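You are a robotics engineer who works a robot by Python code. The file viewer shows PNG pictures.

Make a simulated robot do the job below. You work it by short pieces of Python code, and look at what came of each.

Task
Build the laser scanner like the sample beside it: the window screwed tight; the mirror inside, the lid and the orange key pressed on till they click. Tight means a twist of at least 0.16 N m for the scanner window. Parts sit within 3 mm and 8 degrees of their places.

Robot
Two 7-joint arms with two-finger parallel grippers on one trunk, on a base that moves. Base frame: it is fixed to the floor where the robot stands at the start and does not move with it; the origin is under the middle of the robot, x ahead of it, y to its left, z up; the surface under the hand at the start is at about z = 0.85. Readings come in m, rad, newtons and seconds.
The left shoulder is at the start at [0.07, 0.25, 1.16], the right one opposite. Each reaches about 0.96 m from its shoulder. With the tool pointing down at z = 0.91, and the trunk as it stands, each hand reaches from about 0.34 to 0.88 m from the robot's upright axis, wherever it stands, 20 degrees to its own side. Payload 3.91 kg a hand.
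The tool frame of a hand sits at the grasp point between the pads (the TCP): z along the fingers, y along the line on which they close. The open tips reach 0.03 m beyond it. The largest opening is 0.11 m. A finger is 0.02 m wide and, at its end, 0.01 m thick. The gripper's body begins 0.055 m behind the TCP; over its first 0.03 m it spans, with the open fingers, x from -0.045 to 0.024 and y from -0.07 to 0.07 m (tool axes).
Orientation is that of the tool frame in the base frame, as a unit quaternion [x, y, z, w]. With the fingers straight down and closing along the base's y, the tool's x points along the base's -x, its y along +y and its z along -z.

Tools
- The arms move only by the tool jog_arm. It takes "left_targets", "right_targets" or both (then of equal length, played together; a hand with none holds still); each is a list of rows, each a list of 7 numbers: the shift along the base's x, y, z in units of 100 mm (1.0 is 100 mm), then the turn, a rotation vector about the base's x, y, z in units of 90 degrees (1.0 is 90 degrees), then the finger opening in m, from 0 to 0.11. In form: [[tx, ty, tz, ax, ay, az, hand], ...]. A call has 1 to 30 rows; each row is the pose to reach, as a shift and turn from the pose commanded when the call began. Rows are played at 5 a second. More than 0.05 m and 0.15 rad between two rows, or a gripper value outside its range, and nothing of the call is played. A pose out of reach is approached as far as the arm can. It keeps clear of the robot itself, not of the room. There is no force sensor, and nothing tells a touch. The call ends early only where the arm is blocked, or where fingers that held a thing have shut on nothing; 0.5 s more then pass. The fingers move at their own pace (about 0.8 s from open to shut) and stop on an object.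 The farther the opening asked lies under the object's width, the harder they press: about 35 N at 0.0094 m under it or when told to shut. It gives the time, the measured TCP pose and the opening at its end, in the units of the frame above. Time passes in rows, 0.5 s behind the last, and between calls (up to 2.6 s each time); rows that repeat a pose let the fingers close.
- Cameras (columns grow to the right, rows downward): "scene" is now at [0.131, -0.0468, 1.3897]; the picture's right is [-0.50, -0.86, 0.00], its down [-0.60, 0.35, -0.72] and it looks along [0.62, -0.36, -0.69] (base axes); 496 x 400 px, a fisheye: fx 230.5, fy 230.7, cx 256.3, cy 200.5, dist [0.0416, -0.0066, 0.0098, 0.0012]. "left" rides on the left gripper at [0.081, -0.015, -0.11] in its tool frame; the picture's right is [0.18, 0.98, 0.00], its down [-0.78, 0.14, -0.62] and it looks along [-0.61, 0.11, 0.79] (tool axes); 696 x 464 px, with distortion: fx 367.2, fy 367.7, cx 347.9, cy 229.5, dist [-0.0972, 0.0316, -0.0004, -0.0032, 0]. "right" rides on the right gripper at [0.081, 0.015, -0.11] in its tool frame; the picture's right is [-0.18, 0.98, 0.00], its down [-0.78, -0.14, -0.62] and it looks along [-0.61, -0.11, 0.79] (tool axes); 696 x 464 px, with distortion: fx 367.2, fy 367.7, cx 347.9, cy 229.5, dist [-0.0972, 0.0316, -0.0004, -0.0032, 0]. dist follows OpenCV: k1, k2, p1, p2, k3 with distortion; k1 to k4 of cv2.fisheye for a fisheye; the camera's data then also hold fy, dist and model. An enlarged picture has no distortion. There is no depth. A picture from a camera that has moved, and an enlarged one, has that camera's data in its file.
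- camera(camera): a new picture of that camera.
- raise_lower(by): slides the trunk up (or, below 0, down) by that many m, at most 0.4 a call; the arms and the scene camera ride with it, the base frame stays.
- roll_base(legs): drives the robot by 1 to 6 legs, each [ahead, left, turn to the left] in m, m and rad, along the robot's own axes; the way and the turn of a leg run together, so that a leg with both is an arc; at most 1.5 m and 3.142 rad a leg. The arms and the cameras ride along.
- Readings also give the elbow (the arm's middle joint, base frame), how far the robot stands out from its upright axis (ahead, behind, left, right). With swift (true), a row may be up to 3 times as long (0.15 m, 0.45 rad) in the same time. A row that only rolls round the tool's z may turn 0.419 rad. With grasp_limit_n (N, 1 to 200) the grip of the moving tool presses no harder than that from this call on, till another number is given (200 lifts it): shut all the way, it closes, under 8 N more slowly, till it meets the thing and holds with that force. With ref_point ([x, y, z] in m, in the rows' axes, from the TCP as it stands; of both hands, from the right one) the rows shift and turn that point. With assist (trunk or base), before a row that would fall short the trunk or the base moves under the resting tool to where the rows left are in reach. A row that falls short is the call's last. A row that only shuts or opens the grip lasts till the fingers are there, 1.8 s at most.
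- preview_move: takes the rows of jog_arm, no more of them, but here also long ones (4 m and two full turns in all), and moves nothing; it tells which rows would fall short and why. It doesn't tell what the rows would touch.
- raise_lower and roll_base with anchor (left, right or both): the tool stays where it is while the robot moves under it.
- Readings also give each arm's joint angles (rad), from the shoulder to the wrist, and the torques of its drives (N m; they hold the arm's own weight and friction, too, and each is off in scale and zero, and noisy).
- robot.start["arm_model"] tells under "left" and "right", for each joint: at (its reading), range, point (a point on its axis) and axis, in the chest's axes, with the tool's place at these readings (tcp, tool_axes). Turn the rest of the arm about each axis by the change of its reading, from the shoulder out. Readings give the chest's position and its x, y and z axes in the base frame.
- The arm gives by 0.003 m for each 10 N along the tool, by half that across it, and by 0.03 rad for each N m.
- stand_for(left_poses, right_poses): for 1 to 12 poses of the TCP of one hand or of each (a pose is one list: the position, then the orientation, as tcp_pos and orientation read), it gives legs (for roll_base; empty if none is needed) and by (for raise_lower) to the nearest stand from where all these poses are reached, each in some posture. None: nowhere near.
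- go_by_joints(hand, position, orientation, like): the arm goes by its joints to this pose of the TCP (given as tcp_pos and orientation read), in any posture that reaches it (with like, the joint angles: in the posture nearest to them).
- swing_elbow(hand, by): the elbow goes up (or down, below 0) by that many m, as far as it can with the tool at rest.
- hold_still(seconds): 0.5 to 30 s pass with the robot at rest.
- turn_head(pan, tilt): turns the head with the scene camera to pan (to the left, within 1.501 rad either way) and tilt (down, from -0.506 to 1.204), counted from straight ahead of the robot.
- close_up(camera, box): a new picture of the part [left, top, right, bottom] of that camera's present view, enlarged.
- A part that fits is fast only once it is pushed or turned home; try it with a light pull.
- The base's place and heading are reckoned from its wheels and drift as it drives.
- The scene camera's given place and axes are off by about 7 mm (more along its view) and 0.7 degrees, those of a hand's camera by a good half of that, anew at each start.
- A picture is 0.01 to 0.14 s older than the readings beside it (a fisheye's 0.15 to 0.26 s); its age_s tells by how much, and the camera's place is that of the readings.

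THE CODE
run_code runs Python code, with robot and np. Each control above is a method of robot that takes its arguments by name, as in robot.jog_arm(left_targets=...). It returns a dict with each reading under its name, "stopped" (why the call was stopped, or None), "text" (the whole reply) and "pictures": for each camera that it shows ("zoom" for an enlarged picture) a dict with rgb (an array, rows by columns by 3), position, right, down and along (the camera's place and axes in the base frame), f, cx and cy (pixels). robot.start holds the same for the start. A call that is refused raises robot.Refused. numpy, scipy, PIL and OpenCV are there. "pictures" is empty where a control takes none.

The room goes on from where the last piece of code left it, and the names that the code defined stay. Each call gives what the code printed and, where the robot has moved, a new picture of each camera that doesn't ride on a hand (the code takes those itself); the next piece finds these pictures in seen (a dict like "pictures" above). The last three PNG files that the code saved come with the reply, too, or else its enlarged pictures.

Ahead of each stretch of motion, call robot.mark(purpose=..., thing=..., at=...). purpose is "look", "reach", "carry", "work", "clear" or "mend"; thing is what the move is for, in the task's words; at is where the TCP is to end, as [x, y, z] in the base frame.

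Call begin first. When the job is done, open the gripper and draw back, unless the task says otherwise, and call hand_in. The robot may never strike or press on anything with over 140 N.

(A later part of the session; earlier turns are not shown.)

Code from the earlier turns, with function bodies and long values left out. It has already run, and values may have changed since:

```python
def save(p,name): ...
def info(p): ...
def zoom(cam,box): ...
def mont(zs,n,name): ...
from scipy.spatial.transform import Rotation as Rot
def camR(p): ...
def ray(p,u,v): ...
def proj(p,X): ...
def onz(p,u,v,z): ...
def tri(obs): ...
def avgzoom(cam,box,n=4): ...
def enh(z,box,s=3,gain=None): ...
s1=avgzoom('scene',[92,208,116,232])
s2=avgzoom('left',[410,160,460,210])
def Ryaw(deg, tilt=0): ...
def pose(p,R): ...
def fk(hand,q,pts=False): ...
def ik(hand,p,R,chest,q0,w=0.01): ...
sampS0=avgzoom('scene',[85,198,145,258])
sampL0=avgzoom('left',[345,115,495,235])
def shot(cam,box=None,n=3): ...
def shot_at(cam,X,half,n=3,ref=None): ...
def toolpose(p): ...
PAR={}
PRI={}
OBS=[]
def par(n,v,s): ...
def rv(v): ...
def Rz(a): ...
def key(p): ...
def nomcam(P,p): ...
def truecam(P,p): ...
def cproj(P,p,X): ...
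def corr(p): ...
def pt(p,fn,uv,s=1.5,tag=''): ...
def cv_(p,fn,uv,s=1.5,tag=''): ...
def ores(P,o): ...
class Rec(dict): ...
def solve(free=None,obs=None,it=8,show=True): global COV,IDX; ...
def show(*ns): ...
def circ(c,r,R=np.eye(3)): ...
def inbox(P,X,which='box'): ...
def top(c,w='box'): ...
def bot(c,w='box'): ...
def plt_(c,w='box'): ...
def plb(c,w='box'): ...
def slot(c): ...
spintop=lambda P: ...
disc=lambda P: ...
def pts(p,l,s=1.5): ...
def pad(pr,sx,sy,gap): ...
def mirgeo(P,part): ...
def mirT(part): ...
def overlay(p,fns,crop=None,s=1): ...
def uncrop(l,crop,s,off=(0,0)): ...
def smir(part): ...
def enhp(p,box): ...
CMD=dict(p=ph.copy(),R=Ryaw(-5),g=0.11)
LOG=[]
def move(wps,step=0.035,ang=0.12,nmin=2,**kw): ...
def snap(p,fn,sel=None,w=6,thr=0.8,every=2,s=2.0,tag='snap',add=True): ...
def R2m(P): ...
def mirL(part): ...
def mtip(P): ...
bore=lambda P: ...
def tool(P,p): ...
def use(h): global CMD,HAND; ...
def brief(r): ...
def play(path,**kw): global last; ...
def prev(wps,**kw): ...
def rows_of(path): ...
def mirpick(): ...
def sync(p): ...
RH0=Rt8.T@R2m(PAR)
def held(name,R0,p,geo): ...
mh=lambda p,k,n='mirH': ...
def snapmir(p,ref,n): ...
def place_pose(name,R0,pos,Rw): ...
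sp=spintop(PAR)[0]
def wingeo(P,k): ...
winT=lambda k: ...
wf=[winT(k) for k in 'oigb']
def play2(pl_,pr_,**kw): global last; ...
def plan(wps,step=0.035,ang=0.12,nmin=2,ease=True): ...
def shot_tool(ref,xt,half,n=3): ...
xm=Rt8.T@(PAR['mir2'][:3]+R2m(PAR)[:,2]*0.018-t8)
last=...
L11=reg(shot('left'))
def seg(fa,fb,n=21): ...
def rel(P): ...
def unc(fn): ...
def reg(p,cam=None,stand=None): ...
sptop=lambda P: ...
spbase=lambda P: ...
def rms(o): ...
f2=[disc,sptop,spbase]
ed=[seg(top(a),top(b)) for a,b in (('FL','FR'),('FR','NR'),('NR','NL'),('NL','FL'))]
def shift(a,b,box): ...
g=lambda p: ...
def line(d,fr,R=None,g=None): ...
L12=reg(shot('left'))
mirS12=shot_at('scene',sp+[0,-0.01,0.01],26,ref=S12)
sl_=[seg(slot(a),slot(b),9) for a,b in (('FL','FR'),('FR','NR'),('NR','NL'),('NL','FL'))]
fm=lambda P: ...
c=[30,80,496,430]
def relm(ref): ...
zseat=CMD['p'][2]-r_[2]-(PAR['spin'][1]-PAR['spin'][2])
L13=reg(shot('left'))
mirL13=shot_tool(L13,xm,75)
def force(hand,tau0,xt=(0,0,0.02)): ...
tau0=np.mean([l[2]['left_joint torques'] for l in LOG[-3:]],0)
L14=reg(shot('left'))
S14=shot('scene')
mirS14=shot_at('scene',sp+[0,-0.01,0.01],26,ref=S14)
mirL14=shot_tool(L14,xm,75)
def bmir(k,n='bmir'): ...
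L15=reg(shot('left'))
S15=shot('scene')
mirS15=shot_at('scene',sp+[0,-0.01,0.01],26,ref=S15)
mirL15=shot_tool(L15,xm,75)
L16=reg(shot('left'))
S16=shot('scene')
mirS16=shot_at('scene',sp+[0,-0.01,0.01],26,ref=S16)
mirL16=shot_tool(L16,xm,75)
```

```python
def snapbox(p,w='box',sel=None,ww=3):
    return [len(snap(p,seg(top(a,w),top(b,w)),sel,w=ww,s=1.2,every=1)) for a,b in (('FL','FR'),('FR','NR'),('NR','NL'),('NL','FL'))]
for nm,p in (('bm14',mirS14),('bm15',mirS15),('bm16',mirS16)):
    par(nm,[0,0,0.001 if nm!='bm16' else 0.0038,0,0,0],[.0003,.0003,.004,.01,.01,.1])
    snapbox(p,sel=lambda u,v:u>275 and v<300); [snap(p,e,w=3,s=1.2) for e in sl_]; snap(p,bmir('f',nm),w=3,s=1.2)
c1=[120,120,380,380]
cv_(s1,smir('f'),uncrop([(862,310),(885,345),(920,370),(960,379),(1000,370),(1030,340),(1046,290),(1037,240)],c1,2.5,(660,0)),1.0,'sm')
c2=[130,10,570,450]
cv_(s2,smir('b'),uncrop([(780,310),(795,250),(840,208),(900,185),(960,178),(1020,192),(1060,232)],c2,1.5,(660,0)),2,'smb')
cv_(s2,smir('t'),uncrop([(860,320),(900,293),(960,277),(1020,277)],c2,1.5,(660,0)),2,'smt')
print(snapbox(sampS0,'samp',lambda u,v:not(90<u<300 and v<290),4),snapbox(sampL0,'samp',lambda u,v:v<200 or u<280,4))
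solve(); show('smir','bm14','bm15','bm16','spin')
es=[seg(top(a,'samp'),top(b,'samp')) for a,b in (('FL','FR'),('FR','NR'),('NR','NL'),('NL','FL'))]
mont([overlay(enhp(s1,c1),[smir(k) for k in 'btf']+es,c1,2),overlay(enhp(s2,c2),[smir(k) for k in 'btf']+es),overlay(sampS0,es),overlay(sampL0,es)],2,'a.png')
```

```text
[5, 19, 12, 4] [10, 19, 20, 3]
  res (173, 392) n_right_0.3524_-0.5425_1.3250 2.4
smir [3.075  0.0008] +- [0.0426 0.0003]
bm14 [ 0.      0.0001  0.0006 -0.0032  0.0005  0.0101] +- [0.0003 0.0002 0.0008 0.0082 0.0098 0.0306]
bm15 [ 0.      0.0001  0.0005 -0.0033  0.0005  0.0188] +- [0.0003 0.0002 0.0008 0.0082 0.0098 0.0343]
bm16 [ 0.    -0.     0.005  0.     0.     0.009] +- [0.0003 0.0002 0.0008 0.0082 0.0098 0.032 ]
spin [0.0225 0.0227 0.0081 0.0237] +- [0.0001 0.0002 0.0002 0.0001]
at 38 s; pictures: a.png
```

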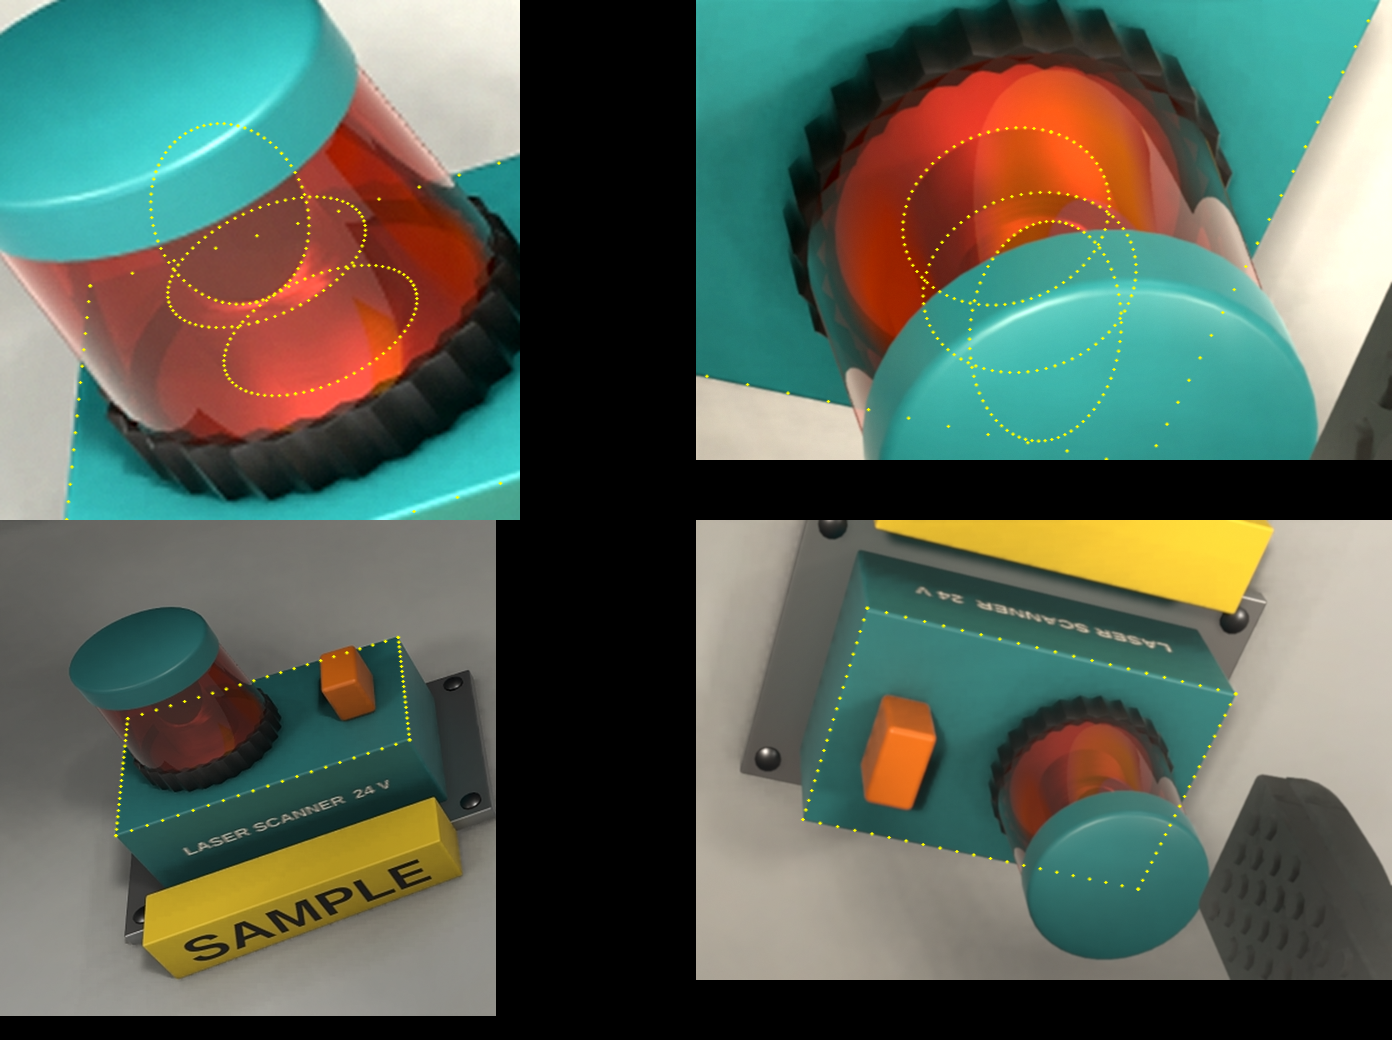

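```python
xy=CMD['p'][:2].copy(); Rc=CMD['R']
def zs_(zl_,g=0.0): return [(np.r_[xy,z_],Rc,g) for z_ in zl_]
robot.mark(purpose='mend',thing='mirror',at=[float(xy[0]),float(xy[1]),0.933])
play(zs_([0.942,0.950,0.956,0.954,0.950,0.946,0.942,0.938,0.934,0.931]))
print(force('left',tau0))
def lookm(tag):
    L=reg(shot('left')); S=shot('scene'); a=shot_at('scene',sp+[0,-0.01,0.01],26,ref=S); b=shot_tool(L,xm,75); PAR[reg(a)['key']][:]=PAR[mirS12['key']]
    print('box shift vs first 10N press',shift(mirL14,b,[560,140,696,380]),'scene mirror',shift(mirS14,a,[180,195,275,260])-shift(mirS14,a,[380,110,496,300]))
    mont([overlay(a,[bmir('f','bm14')]+ed,c,1.49),overlay(b,[mh(L,k) for k in 'btf'])],2,'a.png'); return L,a,b
L17,mirS17,mirL17=lookm('17')
```

```text
stopped None | t 40.7 | tcp [0.5853, -0.0924, 0.9329] cmd [ 0.5845 -0.0932  0.931 ] | rot err [-0.0032 -0.0001  0.0024] | gap 0.025
  q [1.37, 0.506, -2.009, 2.231, -0.635, -0.602, -1.279] tau [18.68, 1.17, 4.94, 1.85, -0.11, -0.12, -0.08] elbow [0.6013, 0.4266, 1.0803] chest [0.181, -0.0008, 1.1612]
(array([ 0.0014, -0.8316, -4.2697]), array([-1.31  ,  0.2067, -1.8767, -1.2533,  0.44  ,  0.33  , -0.1167]))
box shift vs first 10N press [-0.0161 -0.4474] scene mirror [ 0.3631 -3.1019]
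at 41 s; pictures: scene, a.png
```

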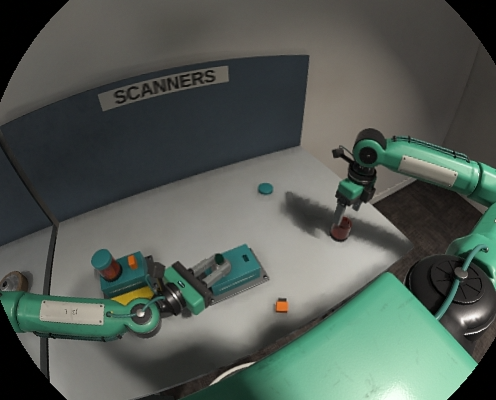

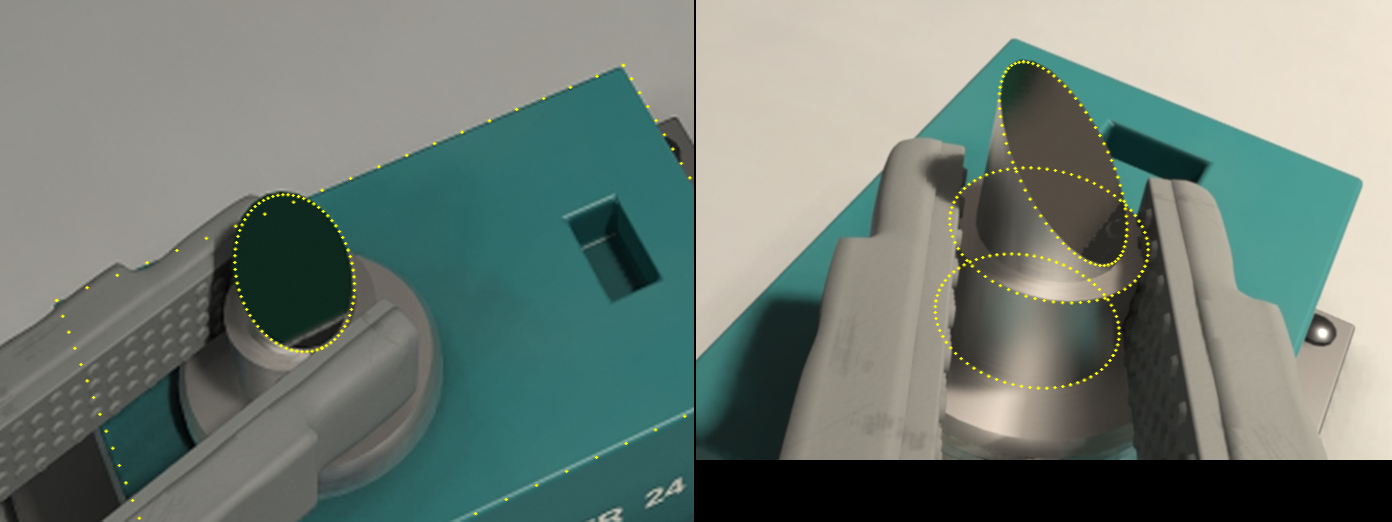

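```python
robot.mark(purpose='work',thing='mirror',at=[float(xy[0]),float(xy[1]),0.933])
play(zs_([0.927,0.923,0.920])); print(force('left',tau0))
L18,mirS18,mirL18=lookm('18')
play(zs_([0.926,0.931,0.934,0.9348])); print(force('left',tau0))
L19,mirS19,mirL19=lookm('19')
```

```text
stopped None | t 41.6 | tcp [0.5848, -0.0946, 0.9316] cmd [ 0.5845 -0.0932  0.92  ] | rot err [-0.029  -0.0164 -0.0004] | gap 0.0252
  q [1.33, 0.515, -1.991, 2.217, -0.691, -0.593, -1.269] tau [9.2, 2.03, -6.11, -2.83, 2.62, 1.76, -0.01] elbow [0.5932, 0.4322, 1.0685] chest [0.1794, -0.0005, 1.1607]
(array([ -0.6351,  -3.7532, -29.3216]), array([-10.79  ,   1.0667, -12.9267,  -5.9333,   3.17  ,   2.21  ,  -0.0467]))
box shift vs first 10N press [3.8681 4.1947] scene mirror [0.904  0.0136]
stopped None | t 42.8 | tcp [0.5862, -0.0945, 0.9354] cmd [ 0.5845 -0.0932  0.9348] | rot err [-0.0004  0.0016 -0.0003] | gap 0.025
  q [1.377, 0.508, -2.007, 2.236, -0.621, -0.6, -1.285] tau [20.47, 1.12, 6.97, 3.69, -0.56, -0.68, -0.18] elbow [0.5991, 0.4289, 1.0818] chest [0.1811, -0.0014, 1.1604]
(array([0.3908, 1.1807, 0.8057]), array([ 0.48  ,  0.1567,  0.1533,  0.5867, -0.01  , -0.23  , -0.2167]))
box shift vs first 10N press [-1.5542  4.9656] scene mirror [-3.0511 -7.3339]
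at 43 s; pictures: scene, a.png
```

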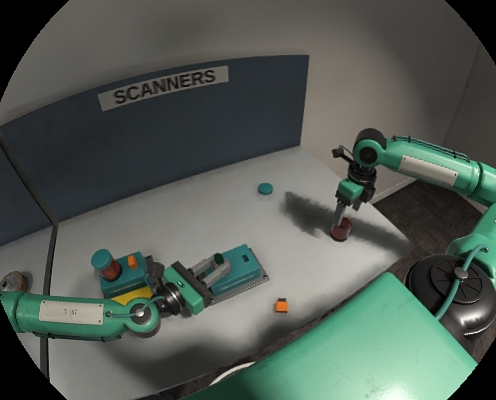

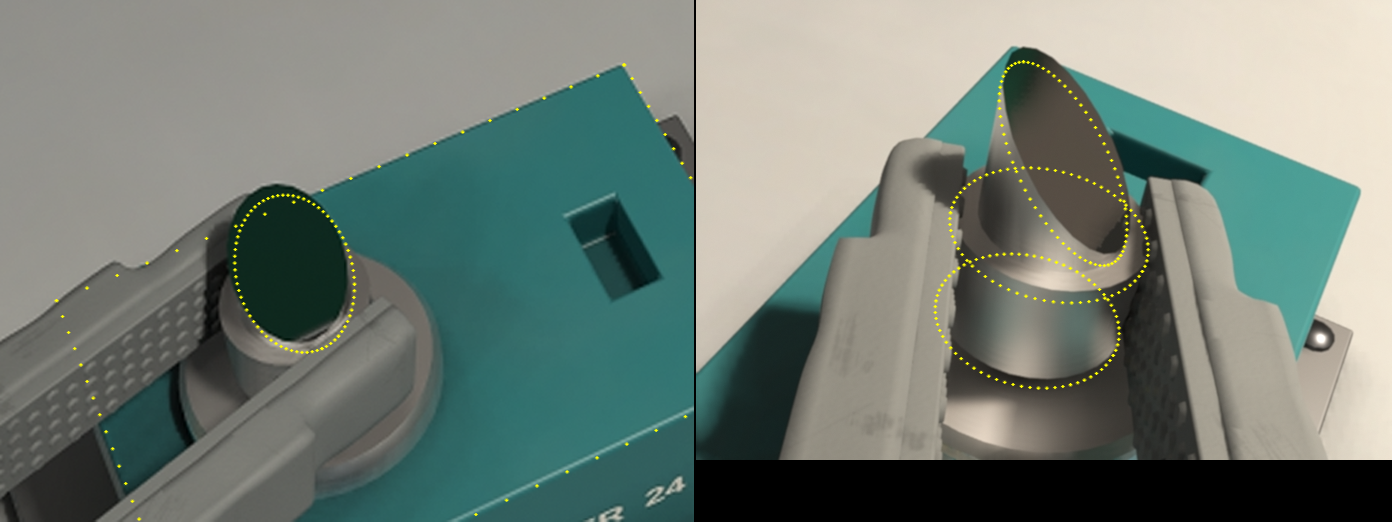

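```python
robot.mark(purpose='mend',thing='mirror',at=[float(xy[0]),float(xy[1]),0.934])
play(zs_([0.9322,0.9318])+zs_([0.9318],0.033)+zs_([0.9338],0.033)+zs_([0.9338],0.0),grasp_limit_n=200)
play(zs_([0.940,0.950,0.962,0.970,0.972]))
L20=reg(shot('left')); mirL20=shot_tool(L20,xm,75); spL20=shot_at('left',sp-[0,0,0.01],60,ref=L20)
PAR[L20['key']][:]=PAR[L11['key']]
mont([overlay(mirL20,[mh(L20,k) for k in 'btf']),overlay(spL20,f2)],2,'a.png')
```

```text
stopped None | t 44.3 | tcp [0.5869, -0.094, 0.9343] cmd [ 0.5845 -0.0932  0.9338] | rot err [ 0.0028  0.0062 -0.    ] | gap 0.025
  q [1.374, 0.508, -2.007, 2.234, -0.62, -0.6, -1.286] tau [19.83, 1.57, 6.93, 3.31, -0.51, -0.48, 0.1] elbow [0.5991, 0.4289, 1.0818] chest [0.1812, -0.0014, 1.1604]
stopped None | t 45.6 | tcp [0.5862, -0.0941, 0.9724] cmd [ 0.5845 -0.0932  0.972 ] | rot err [ 0.0028  0.0062 -0.    ] | gap 0.025
  q [1.485, 0.503, -2.007, 2.288, -0.522, -0.623, -1.279] tau [19.88, 1.21, 6.96, 1.88, -0.53, -0.38, -0.08] elbow [0.6049, 0.4277, 1.1237] chest [0.1812, -0.0013, 1.1605]
at 46 s; pictures: scene, a.png
```

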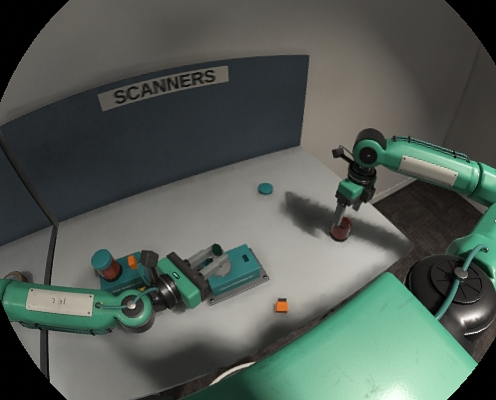

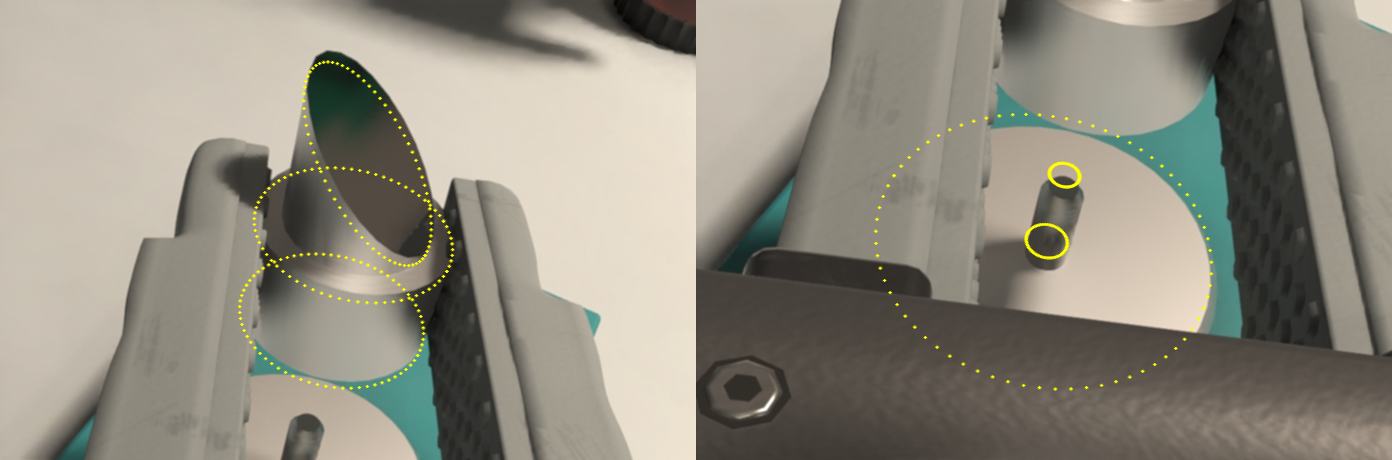

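```python
def fitheld(n,p,ref,dx):
    par(n,PAR['mirH']+[dx,0,0,0,0,0],[.003,.0003,.0015,.01,.03,.01]); n0=len(OBS)
    snap(p,mh(ref,'f',n),lambda u,v:v<200,w=8); snap(p,mh(ref,'b',n),lambda u,v:v>345 and 262<u<412,w=7,thr=.5); solve(free=[n],obs=OBS[n0:],show=False); del OBS[n0:]
    snap(p,mh(ref,'f',n),w=3); snap(p,mh(ref,'b',n),lambda u,v:v>340 and 262<u<412,w=3,thr=.5,every=1); snap(p,mh(ref,'t',n),lambda u,v:(v>240 and 275<u<435) or (268<u<288),w=3,thr=.5); solve(free=[n],obs=OBS[n0:],show=False); show(n)
show('mirH')
fitheld('mH15',mirL15,L15,0.0); fitheld('mH17',mirL17,L17,0.0); fitheld('mH18',mirL18,L18,0.002); fitheld('mH19',mirL19,L19,0.002); fitheld('mH20',mirL20,L20,0.0015)
def fitview(p,ref,sel):
    n0=len(OBS)
    for ww in (14,4):
        del OBS[n0:]
        for e in ed: snap(p,e,sel,w=ww,every=1,thr=3,s=2.5)
        if ww==4: snap(p,disc,lambda u,v:v>400 and 255<u<425,w=6,every=1,thr=0.8)
        solve(free=[ref['key']],obs=OBS[n0:],show=False)
selb=lambda u,v:(u<120 and v>200) or (250<u<300 and v<130) or (400<u and v<175) or u>600
for L,p,n in ((L13,mirL13,'mirH'),(L14,mirL14,'mirH'),(L15,mirL15,'mH15'),(L16,mirL16,'mH15'),(L17,mirL17,'mH17'),(L18,mirL18,'mH18'),(L19,mirL19,'mH19')):
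    fitview(p,L,selb); t,R=tool(PAR,L)
    print(n,'tool',t,'mirror over disc',(held(n,RH0,L,lambda P:[0,0,0])(PAR)[0]-spintop(PAR)[0]+[0,0,PAR['spin'][1]-PAR['spin'][2]])*1000,'axis',R@rv(PAR[n][3:])@RH0[:,2],'finger over disc',round(((t+R@[-.01,0,.03])[2]-PAR['box'][2]-PAR['spin'][2])*1000,1))
mont([overlay(mirL14,[mh(L14,k) for k in 'btf']+ed+[disc]),overlay(mirL18,[mh(L18,k,'mH18') for k in 'btf']+ed+[disc]),overlay(mirL19,[mh(L19,k,'mH19') for k in 'btf']+ed),overlay(mirL20,[mh(L20,k,'mH20') for k in 'btf'])],2,'a.png')
```

```text
mirH [-0.0132 -0.      0.0239  0.0333  0.0189  0.0019] +- [0.0004 0.0002 0.0007 0.0089 0.0063 0.0046]
mH15 [-0.0132 -0.      0.0238  0.0322 -0.0044  0.003 ] +- [0.0002 0.0001 0.0003 0.0082 0.0069 0.0043]
mH17 [-0.0132 -0.      0.0239  0.0329  0.0122  0.006 ] +- [0.0002 0.0001 0.0003 0.0083 0.007  0.0044]
mH18 [-0.0116 -0.      0.0233  0.0326 -0.0158  0.0009] +- [0.0002 0.0001 0.0003 0.0081 0.0071 0.0045]
mH19 [-0.0113 -0.      0.0235  0.0332  0.0125  0.0062] +- [0.0002 0.0001 0.0003 0.0082 0.0071 0.0045]
mH20 [-0.0117 -0.0001  0.0233  0.0335  0.0124  0.0079] +- [0.0002 0.0001 0.0003 0.0082 0.0069 0.0044]
mirH tool [ 0.585  -0.0931  0.938 ] mirror over disc [0.3631 0.112  5.658 ] axis [0.0019 0.0051 1.    ] finger over disc 7.9
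mirH tool [ 0.5844 -0.0926  0.9332] mirror over disc [-0.0735  0.5664  0.9732] axis [-0.0016  0.0073  1.    ] finger over disc 3.2
mH15 tool [ 0.5846 -0.0928  0.9324] mirror over disc [0.0943 0.2269 0.5702] axis [-0.0034  0.0003  1.    ] finger over disc 2.9
mH15 tool [ 0.5847 -0.093   0.9368] mirror over disc [0.0283 0.3459 4.5131] axis [ 0.0103 -0.019   0.9998] finger over disc 6.7
mH17 tool [ 0.5847 -0.0929  0.9329] mirror over disc [0.0953 0.2469 0.6607] axis [-0.0001 -0.0011  1.    ] finger over disc 2.8
mH18 tool [ 0.5844 -0.0933  0.9306] mirror over disc [-0.0155 -0.1831  0.5881] axis [-0.0048 -0.0037  1.    ] finger over disc 1.2
mH19 tool [ 0.585  -0.0927  0.9352] mirror over disc [0.3739 0.5759 4.8794] axis [ 0.0017 -0.0044  1.    ] finger over disc 5.1
at 46 s; pictures: a.png
```

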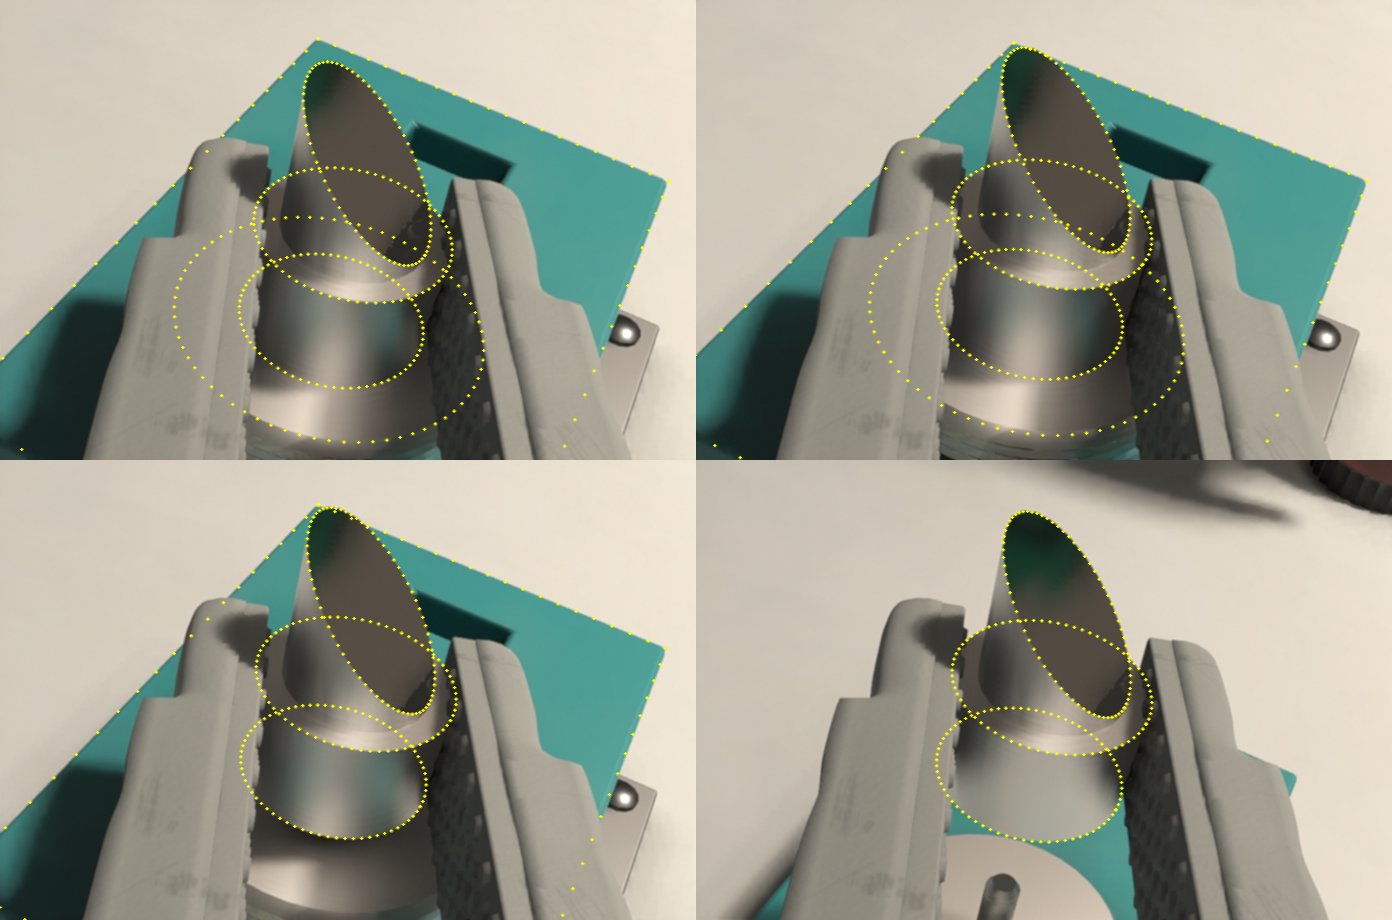

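```python
xy=xy+[0.0,-0.0005]
robot.mark(purpose='work',thing='mirror',at=[float(xy[0]),float(xy[1]),0.9315])
def zc(zl_,z0=0.9315,g=0.0):
    return [(np.r_[xy,z_],Rot.from_rotvec(np.array([1.7,1.0,0])*max(0,z0-z_))*Rc,g) for z_ in zl_]
play(zc([0.964,0.954,0.948,0.944,0.940,0.935,0.930,0.926,0.9228])); print(force('left',tau0))
L21,mirS21,mirL21=lookm('21')
fitheld('mH21',mirL21,L21,0.0015); fitview(mirL21,L21,selb)
def rep(L,n):
    t,R=tool(PAR,L)
    print(n,'tool',t,'mirror over disc',(held(n,RH0,L,lambda P:[0,0,0])(PAR)[0]-spintop(PAR)[0]+[0,0,PAR['spin'][1]-PAR['spin'][2]])*1000,'axis',R@rv(PAR[n][3:])@RH0[:,2],'finger over disc',round(((t+R@[-.01,0,.03])[2]-PAR['box'][2]-PAR['spin'][2])*1000,1))
rep(L21,'mH21')
```

```text
stopped None | t 47.8 | tcp [0.5865, -0.095, 0.9317] cmd [ 0.5845 -0.0937  0.9228] | rot err [-0.0204 -0.0122  0.0014] | gap 0.025
  q [1.361, 0.504, -2.009, 2.224, -0.646, -0.602, -1.278] tau [12.74, 0.66, -3.55, -0.89, 2.01, 1.09, -0.09] elbow [0.5984, 0.4283, 1.0801] chest [0.1795, -0.0002, 1.1608]
(array([  0.4975,  -4.6937, -23.1434]), array([ -7.25  ,  -0.3033, -10.3667,  -3.9933,   2.56  ,   1.54  ,  -0.1267]))
box shift vs first 10N press [ 4.6485 -3.6821] scene mirror [ 0.5834 -0.3377]
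mH21 [-0.0116 -0.      0.0233  0.0318  0.0093  0.0032] +- [0.0002 0.0001 0.0003 0.0082 0.007  0.0044]
mH21 tool [ 0.5847 -0.0932  0.9311] mirror over disc [0.0831 0.221  0.6102] axis [-0.0016 -0.001   1.    ] finger over disc 1.1
at 48 s; pictures: scene, a.png
```

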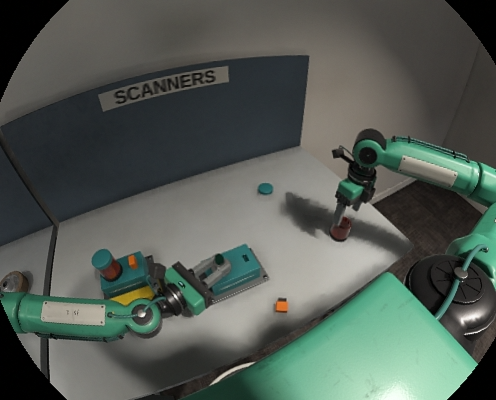

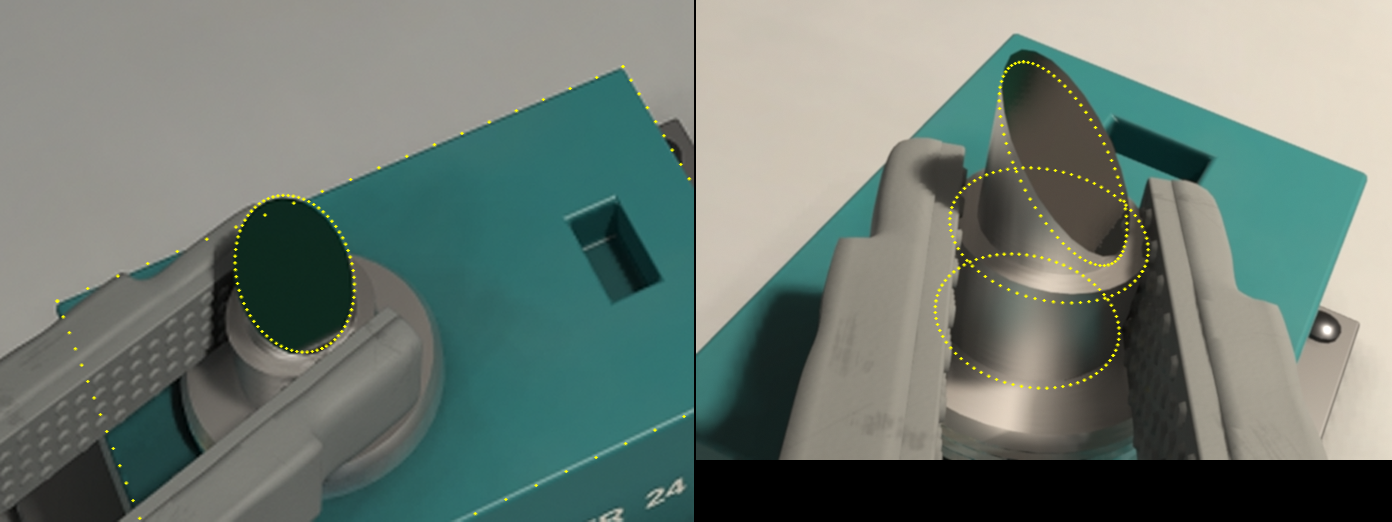

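```python
play(zc([0.926,0.929,0.931])); print(force('left',tau0))
L22,mirS22,mirL22=lookm('22')
play(zs_([0.931,0.9325,0.9345,0.9355]),grasp_limit_n=3); print(force('left',tau0))
L23,mirS23,mirL23=lookm('23')
fitheld('mH22',mirL22,L22,0.0015); fitview(mirL22,L22,selb); rep(L22,'mH22')
```

```text
stopped None | t 48.6 | tcp [0.5866, -0.0951, 0.9318] cmd [ 0.5845 -0.0937  0.931 ] | rot err [-0.0026 -0.0033  0.0014] | gap 0.025
  q [1.365, 0.506, -2.009, 2.229, -0.639, -0.604, -1.283] tau [19.07, 1.19, 7.1, 2.62, -0.29, -0.27, 0.14] elbow [0.5984, 0.4283, 1.0801] chest [0.1809, -0.0004, 1.1612]
(array([ 0.2993, -1.2799, -2.0473]), array([-0.92  ,  0.2267,  0.2833, -0.4833,  0.26  ,  0.18  ,  0.1033]))
box shift vs first 10N press [ 4.3516 -4.6684] scene mirror [-0.1856 -0.499 ]
stopped None | t 49.9 | tcp [0.5858, -0.0952, 0.9345] cmd [ 0.5845 -0.0937  0.9355] | rot err [0.0055 0.0025 0.0016] | gap 0.026
  q [1.382, 0.503, -2.012, 2.236, -0.614, -0.607, -1.288] tau [19.66, 1.6, 9.01, 2.79, -0.99, -0.61, 0.0] elbow [0.599, 0.4249, 1.0872] chest [0.1814, -0.0007, 1.1615]
(array([-0.0675,  0.4458,  3.3628]), array([-0.33  ,  0.6367,  2.1933, -0.3133, -0.44  , -0.16  , -0.0367]))
box shift vs first 10N press [-0.4265  4.7348] scene mirror [-0.2469  0.362 ]
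mH22 [-0.0116 -0.      0.0233  0.0316  0.0099  0.0037] +- [0.0002 0.0001 0.0003 0.0082 0.007  0.0045]
mH22 tool [ 0.5848 -0.0934  0.9311] mirror over disc [0.0947 0.0857 0.5657] axis [-0.0008 -0.0026  1.    ] finger over disc 1.0
at 50 s; pictures: scene, a.png
```

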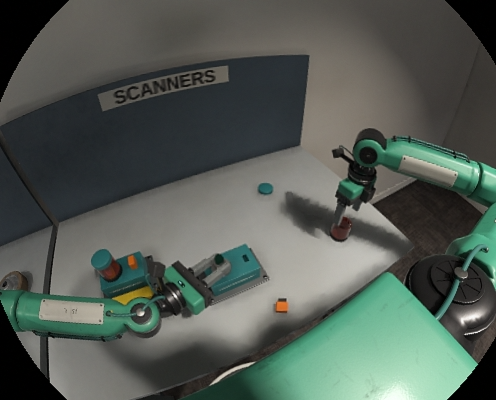

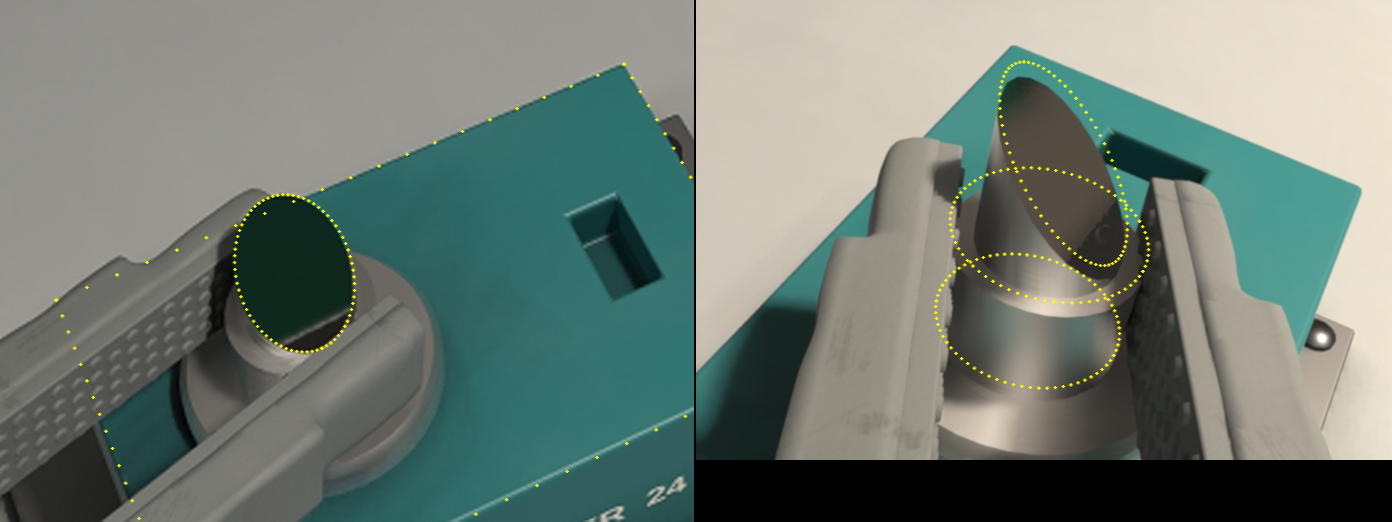

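```python
# keep the big fit lean: freeze the one-off pictures
drop={id(p) for p in (mirL13,mirL14,mirL15,mirL16,mirL17,mirL18,mirL19,mirL20,mirL21,mirL22,mirS14,mirS15,mirS16)}
OBS[:]=[o for o in OBS if id(o['p']) not in drop]
R24=reg(shot('right')); wv=PAR['win']; winR24=shot_at('right',[wv[0],wv[1],0.88],80,ref=R24)
keyR24=shot('right',[0,218,90,282]); keyL24=None
n0=len(OBS)
for ww in (16,4):
    del OBS[n0:]
    print(len(snap(winR24,winT('o'),lambda u,v:v>290,w=ww,thr=3,every=1)))
    if ww==4: print(len(snap(winR24,winT('o'),lambda u,v:v<=290,w=ww)),len(snap(winR24,winT('i'),w=ww)))
    solve(show=False)
show('win','windim','table'); print(tool(PAR,R24)[0])
mont([overlay(winR24,wf+[winT('k')]),winR24,keyR24],2,'a.png')
```

```text
37
37
18 36
win [ 0.5448 -0.476 ] +- [0.001  0.0011]
windim [0.026  0.0552 0.022  0.0298 0.009 ] +- [0.0001 0.0008 0.0001 0.0004 0.006 ]
table [0.8505] +- [0.001]
[ 0.5445 -0.4752  0.9665]
at 50 s; pictures: a.png
```

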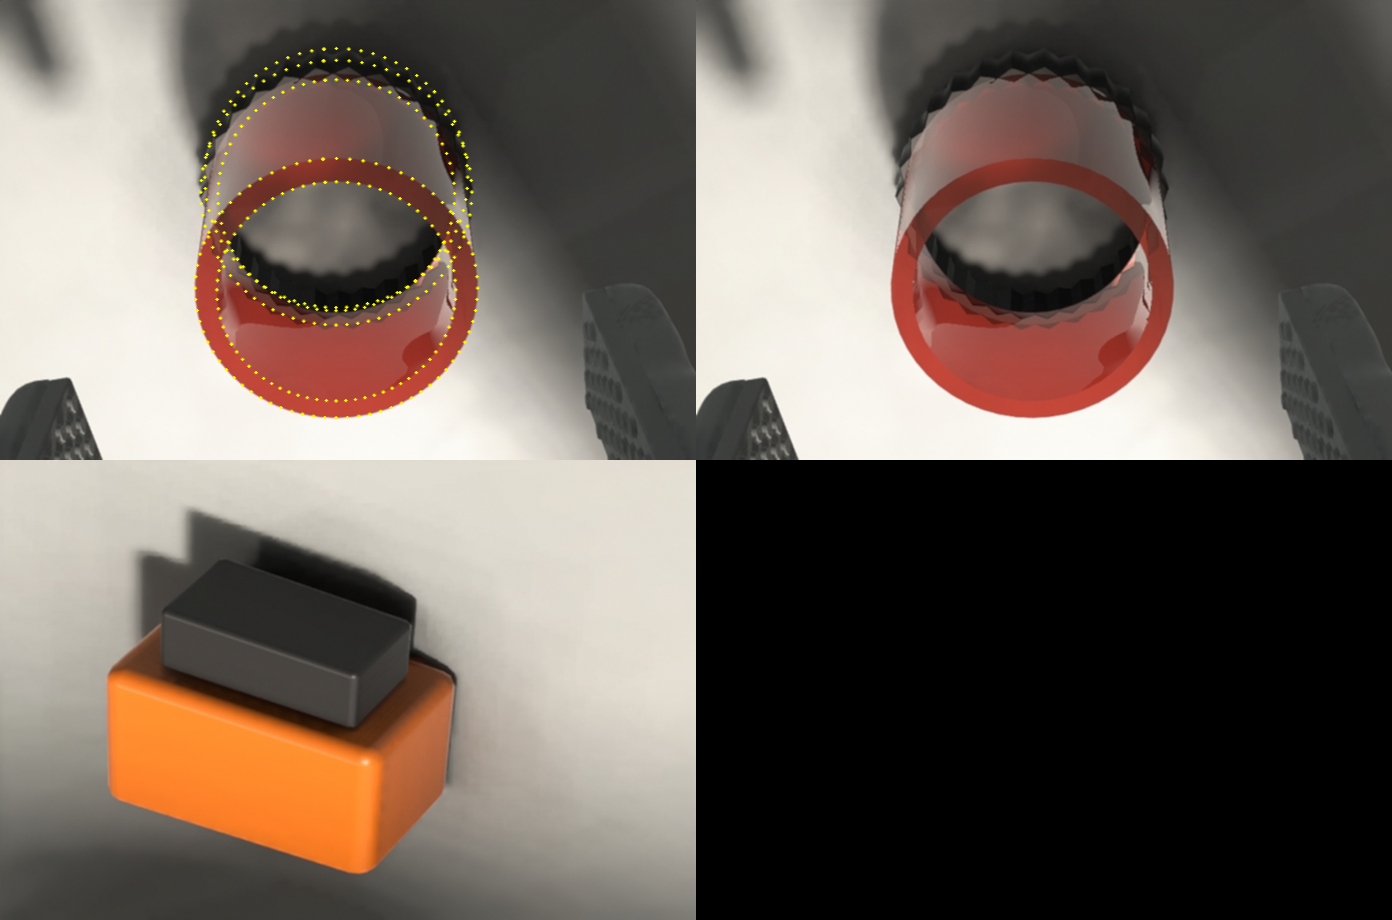

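```python
use('left'); zt=Rc.as_matrix()[:,2]; p0=CMD['p'].copy(); park=np.array([0.548,0.06,1.0]); Rpark=Ryaw(104,-84)
robot.mark(purpose='clear',thing='mirror',at=park.tolist())
CMD['g']=0.045
path=[(p0,Rc,0.045)]+plan([(p0-0.035*zt+[0,0,0.004],Rc,0.045),(park,Rpark,0.045)],step=0.028)
print(robot.preview_move(left_targets=rows_of(path))['text'])
play(path)
use('right'); sync(R24); wv=PAR['win']; pw=np.array([wv[0],wv[1],PAR['table'][0]+0.0332])
robot.mark(purpose='reach',thing='scanner window',at=pw.tolist())
play(line(pw-CMD['p'],[0.2,0.5,0.78,0.95,1],g=0.074))
R25=reg(shot('right')); PAR[R25['key']][:]=PAR[R24['key']]; winR25=shot_at('right',[wv[0],wv[1],0.875],130,ref=R25); print(tool(PAR,R25)[0])
L25=reg(shot('left')); b25=shot_at('left',sp,70,ref=L25)
mont([overlay(winR25,wf),overlay(b25,[bmir(k,'bm14') for k in 'btf']+ed),L25],2,'a.png')
```

```text
every row is in reach
stopped None | t 52.4 | tcp [0.5499, 0.0602, 1.0] cmd [0.548 0.06  1.   ] | rot err [0.0057 0.0037 0.0047] | gap 0.0447
  q [1.232, 1.117, -1.751, 2.484, -1.014, -0.115, -1.023] tau [13.36, 4.45, 6.23, 3.15, -0.24, -0.69, -0.03] elbow [0.4286, 0.6008, 1.0934] chest [0.1809, -0.0, 1.1616]
sync [0.0002 0.0013 0.0015]
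stopped None | t 53.6 | tcp [0.5449, -0.4763, 0.8817] cmd [ 0.5448 -0.476   0.8837] | rot err [0.0078 0.0043 0.0008] | gap 0.0738
  q [1.122, 1.665, -1.421, 2.208, 1.431, -1.311, -2.67] tau [7.44, 9.38, 7.74, 2.65, -0.24, 0.04, 0.11] elbow [0.2321, -0.649, 1.1693] chest [0.1804, -0.0014, 1.161]
[ 0.5443 -0.4781  0.883 ]
at 54 s; pictures: scene, a.png
```

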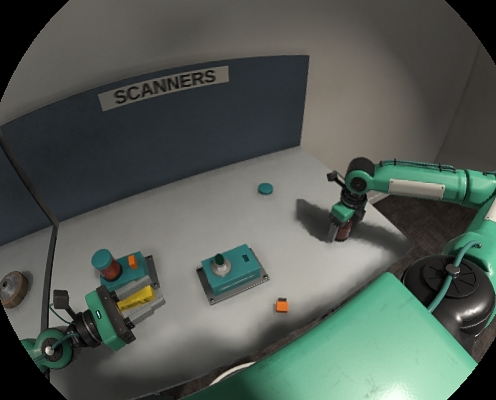

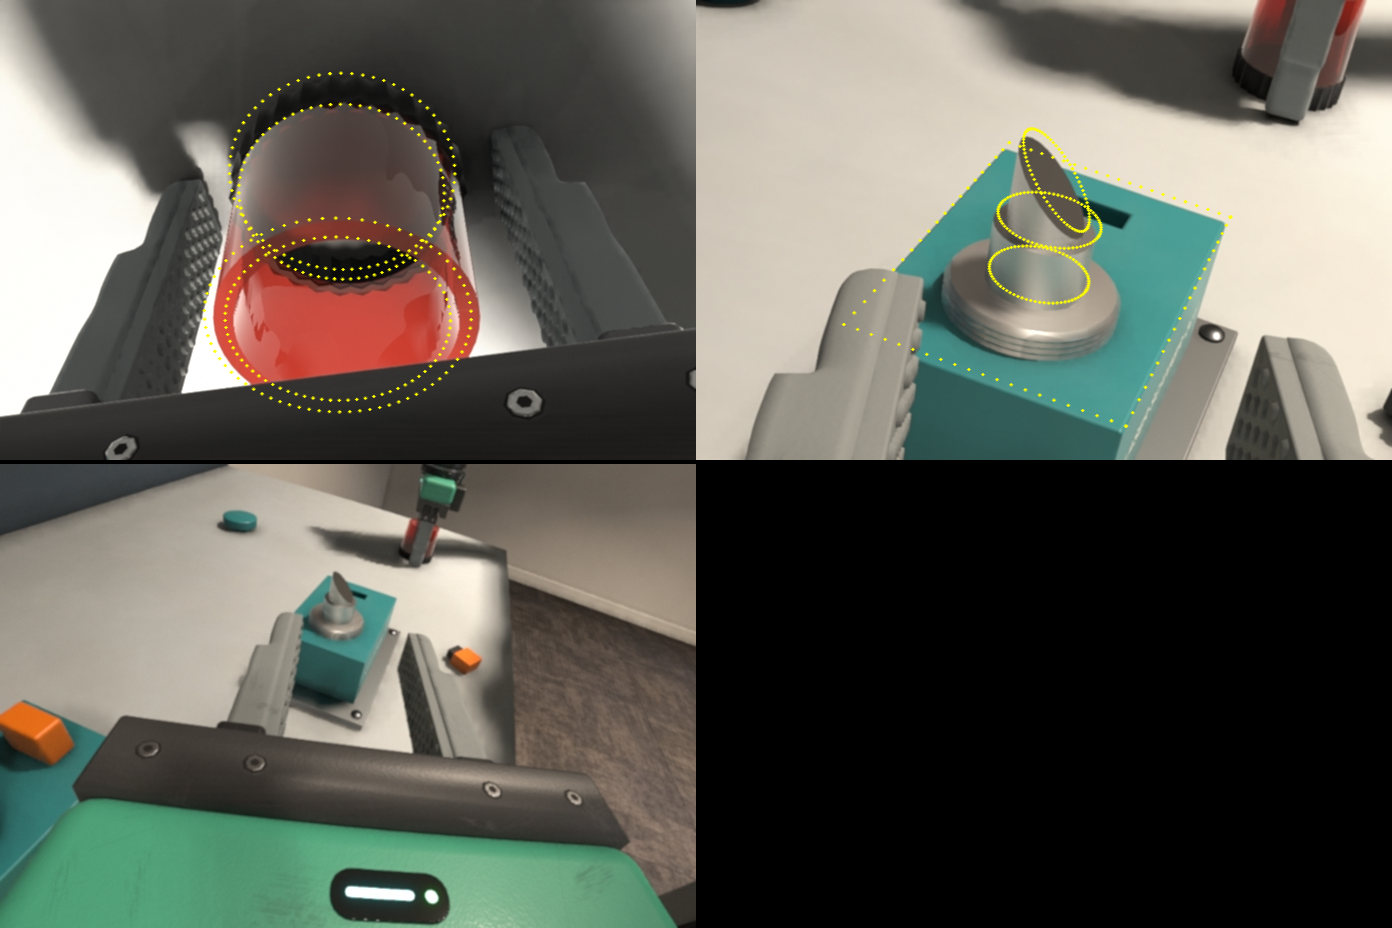

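```python
for p in (R24,R25): print((Rot.from_matrix(tool(PAR,p)[1])*CMD['R'].inv()).as_rotvec())
n0=len(OBS)
for ww in (14,4):
    del OBS[n0:]
    print(len(snap(winR25,winT('o'),lambda u,v:285<v<360,w=ww,thr=3,every=1)))
    if ww==4: print(len(snap(winR25,winT('o'),lambda u,v:v<=285,w=ww+1)),len(snap(winR25,winT('i'),lambda u,v:v<350,w=ww+1)))
    print([len(snap(b25,e,lambda u,v:(u>400 or 215<u<305 and v<250 or (240<u and v>358)),w=ww,every=1,thr=1.5)) for e in ed])
    solve(show=False)
show('win','windim','table'); print(tool(PAR,R25)[0])
play([(CMD['p'],CMD['R'],0.0)],grasp_limit_n=20)
R26=reg(shot('right')); PAR[R26['key']][:]=PAR[R25['key']]; winR26=shot_tool(R26,[0,0,0.008],130)
mont([overlay(winR26,wf),overlay(b25,[bmir(k,'bm14') for k in 'btf']+ed+[disc]),winR26,shot_at('left',pw-[0,0,0.01],35)],2,'a.png')
```

```text
[0.0039 0.0058 0.004 ]
[0.0057 0.0062 0.0039]
16
[12, 12, 14, 14]
16
4 9
[12, 11, 4, 13]
win [ 0.5447 -0.4759] +- [0.0009 0.0009]
windim [0.026  0.0553 0.022  0.0298 0.009 ] +- [0.0001 0.0008 0.0001 0.0004 0.006 ]
table [0.8504] +- [0.001]
[ 0.5444 -0.4765  0.8829]
stopped None | t 54.8 | tcp [0.5445, -0.4761, 0.8815] cmd [ 0.5448 -0.476   0.8837] | rot err [0.0039 0.0022 0.0008] | gap 0.0579
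  q [1.122, 1.667, -1.421, 2.211, 1.429, -1.307, -2.669] tau [7.64, 9.29, 7.71, 2.42, 0.0, -0.16, 0.17] elbow [0.2319, -0.6493, 1.1737] chest [0.1803, -0.0014, 1.161]
at 55 s; pictures: scene, a.png
```

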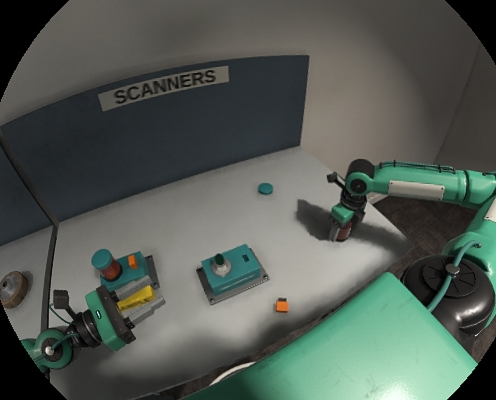

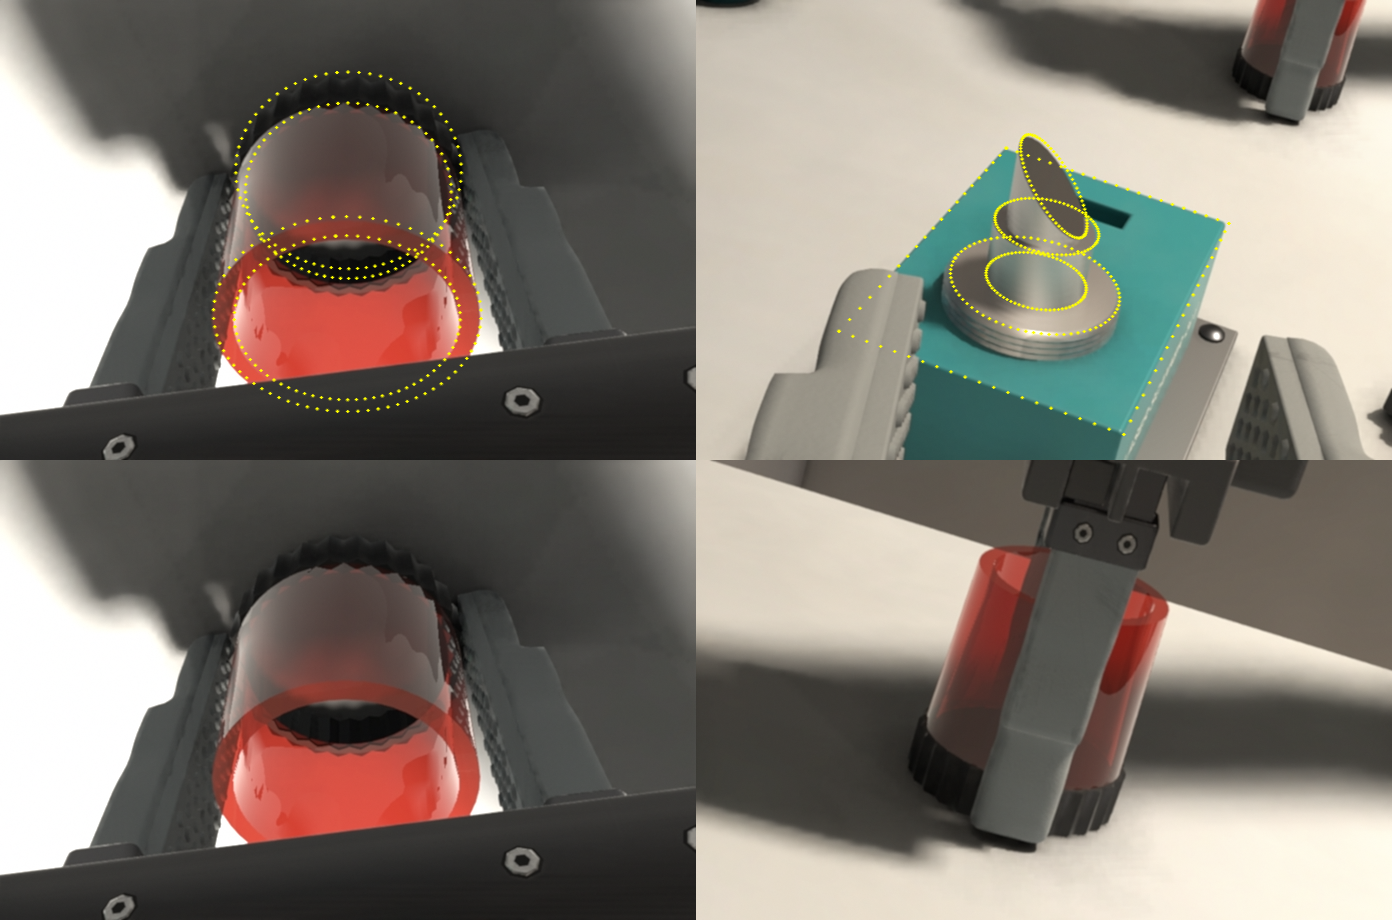

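```python
CMD['R']=Rot.from_rotvec([0.0045,0.005,0.003])*CMD['R']
t25,Rt25=tool(PAR,R25); RW0=Rt25.T@np.eye(3)
par('winH',np.r_[Rt25.T@(np.r_[PAR['win'],PAR['table']]-t25),0,0,0],[.001,.0005,.0008,.01,.01,.001]); PRI['winH'][0][1]=0; print(PAR['winH'])
sp=spintop(PAR)[0]; Y0=238
W=[(CMD['p']+[0,0.005,0.05],Ryaw(187),0),([0.57,-0.31,1.0],Ryaw(212),0),([0.588,-0.15,1.012],Ryaw(234),0),([sp[0],sp[1],1.003],Ryaw(Y0),0)]
path=plan(W,step=0.03); path.insert(-1,(0.2*path[-2][0]+0.8*path[-1][0],path[-1][1],0.0)); print(len(path),robot.preview_move(right_targets=rows_of(path+[(np.array([sp[0],sp[1],0.935]),Ryaw(Y0),0)]))['text'])
```

```text
[ 0.0006 -0.0002  0.0325  0.      0.      0.    ]
16 every row is in reach
at 55 s; pictures: scene
```

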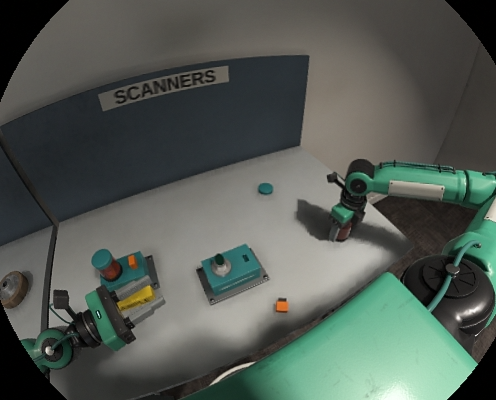

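```python
robot.mark(purpose='carry',thing='scanner window',at=[float(sp[0]),float(sp[1]),0.945])
play(path)
wh=lambda p,k,n='winH': held(n,RW0,p,lambda P:wingeo(P,k))
def lookw(zc_=0.95):
    R=reg(shot('right')); a=shot_tool(R,[0,0,0.008],130); L=reg(shot('left')); b=shot_at('left',[sp[0],sp[1],zc_],70,ref=L); S=shot('scene'); cc=reg(shot_at('scene',[sp[0],sp[1]-0.015,zc_-0.015],34,ref=S))
    if not PAR[L['key']].any(): PAR[L['key']][:]=PAR[L25['key']]
    return R,a,b,cc
R27,a27,b27,c27=lookw(0.96); d27=shot_at('right',sp+[0,0,0.01],125,ref=R27)
fw=[wh(R27,k) for k in 'oib']
mont([overlay(a27,fw),overlay(b27,fw+ed),overlay(c27,fw+ed),overlay(d27,fw+ed+[disc])],2,'a.png')
```

```text
stopped None | t 59.0 | tcp [0.5923, -0.1124, 1.0031] cmd [ 0.5917 -0.1131  1.003 ] | rot err [-0.0016 -0.0054 -0.0045] | gap 0.0579
  q [1.417, 0.642, -1.312, 2.255, 1.573, -1.778, -2.557] tau [20.2, 1.8, 7.99, 1.57, -0.11, -0.04, 0.1] elbow [0.573, -0.4769, 1.1183] chest [0.1826, 0.001, 1.1637]
at 59 s; pictures: scene, a.png
```

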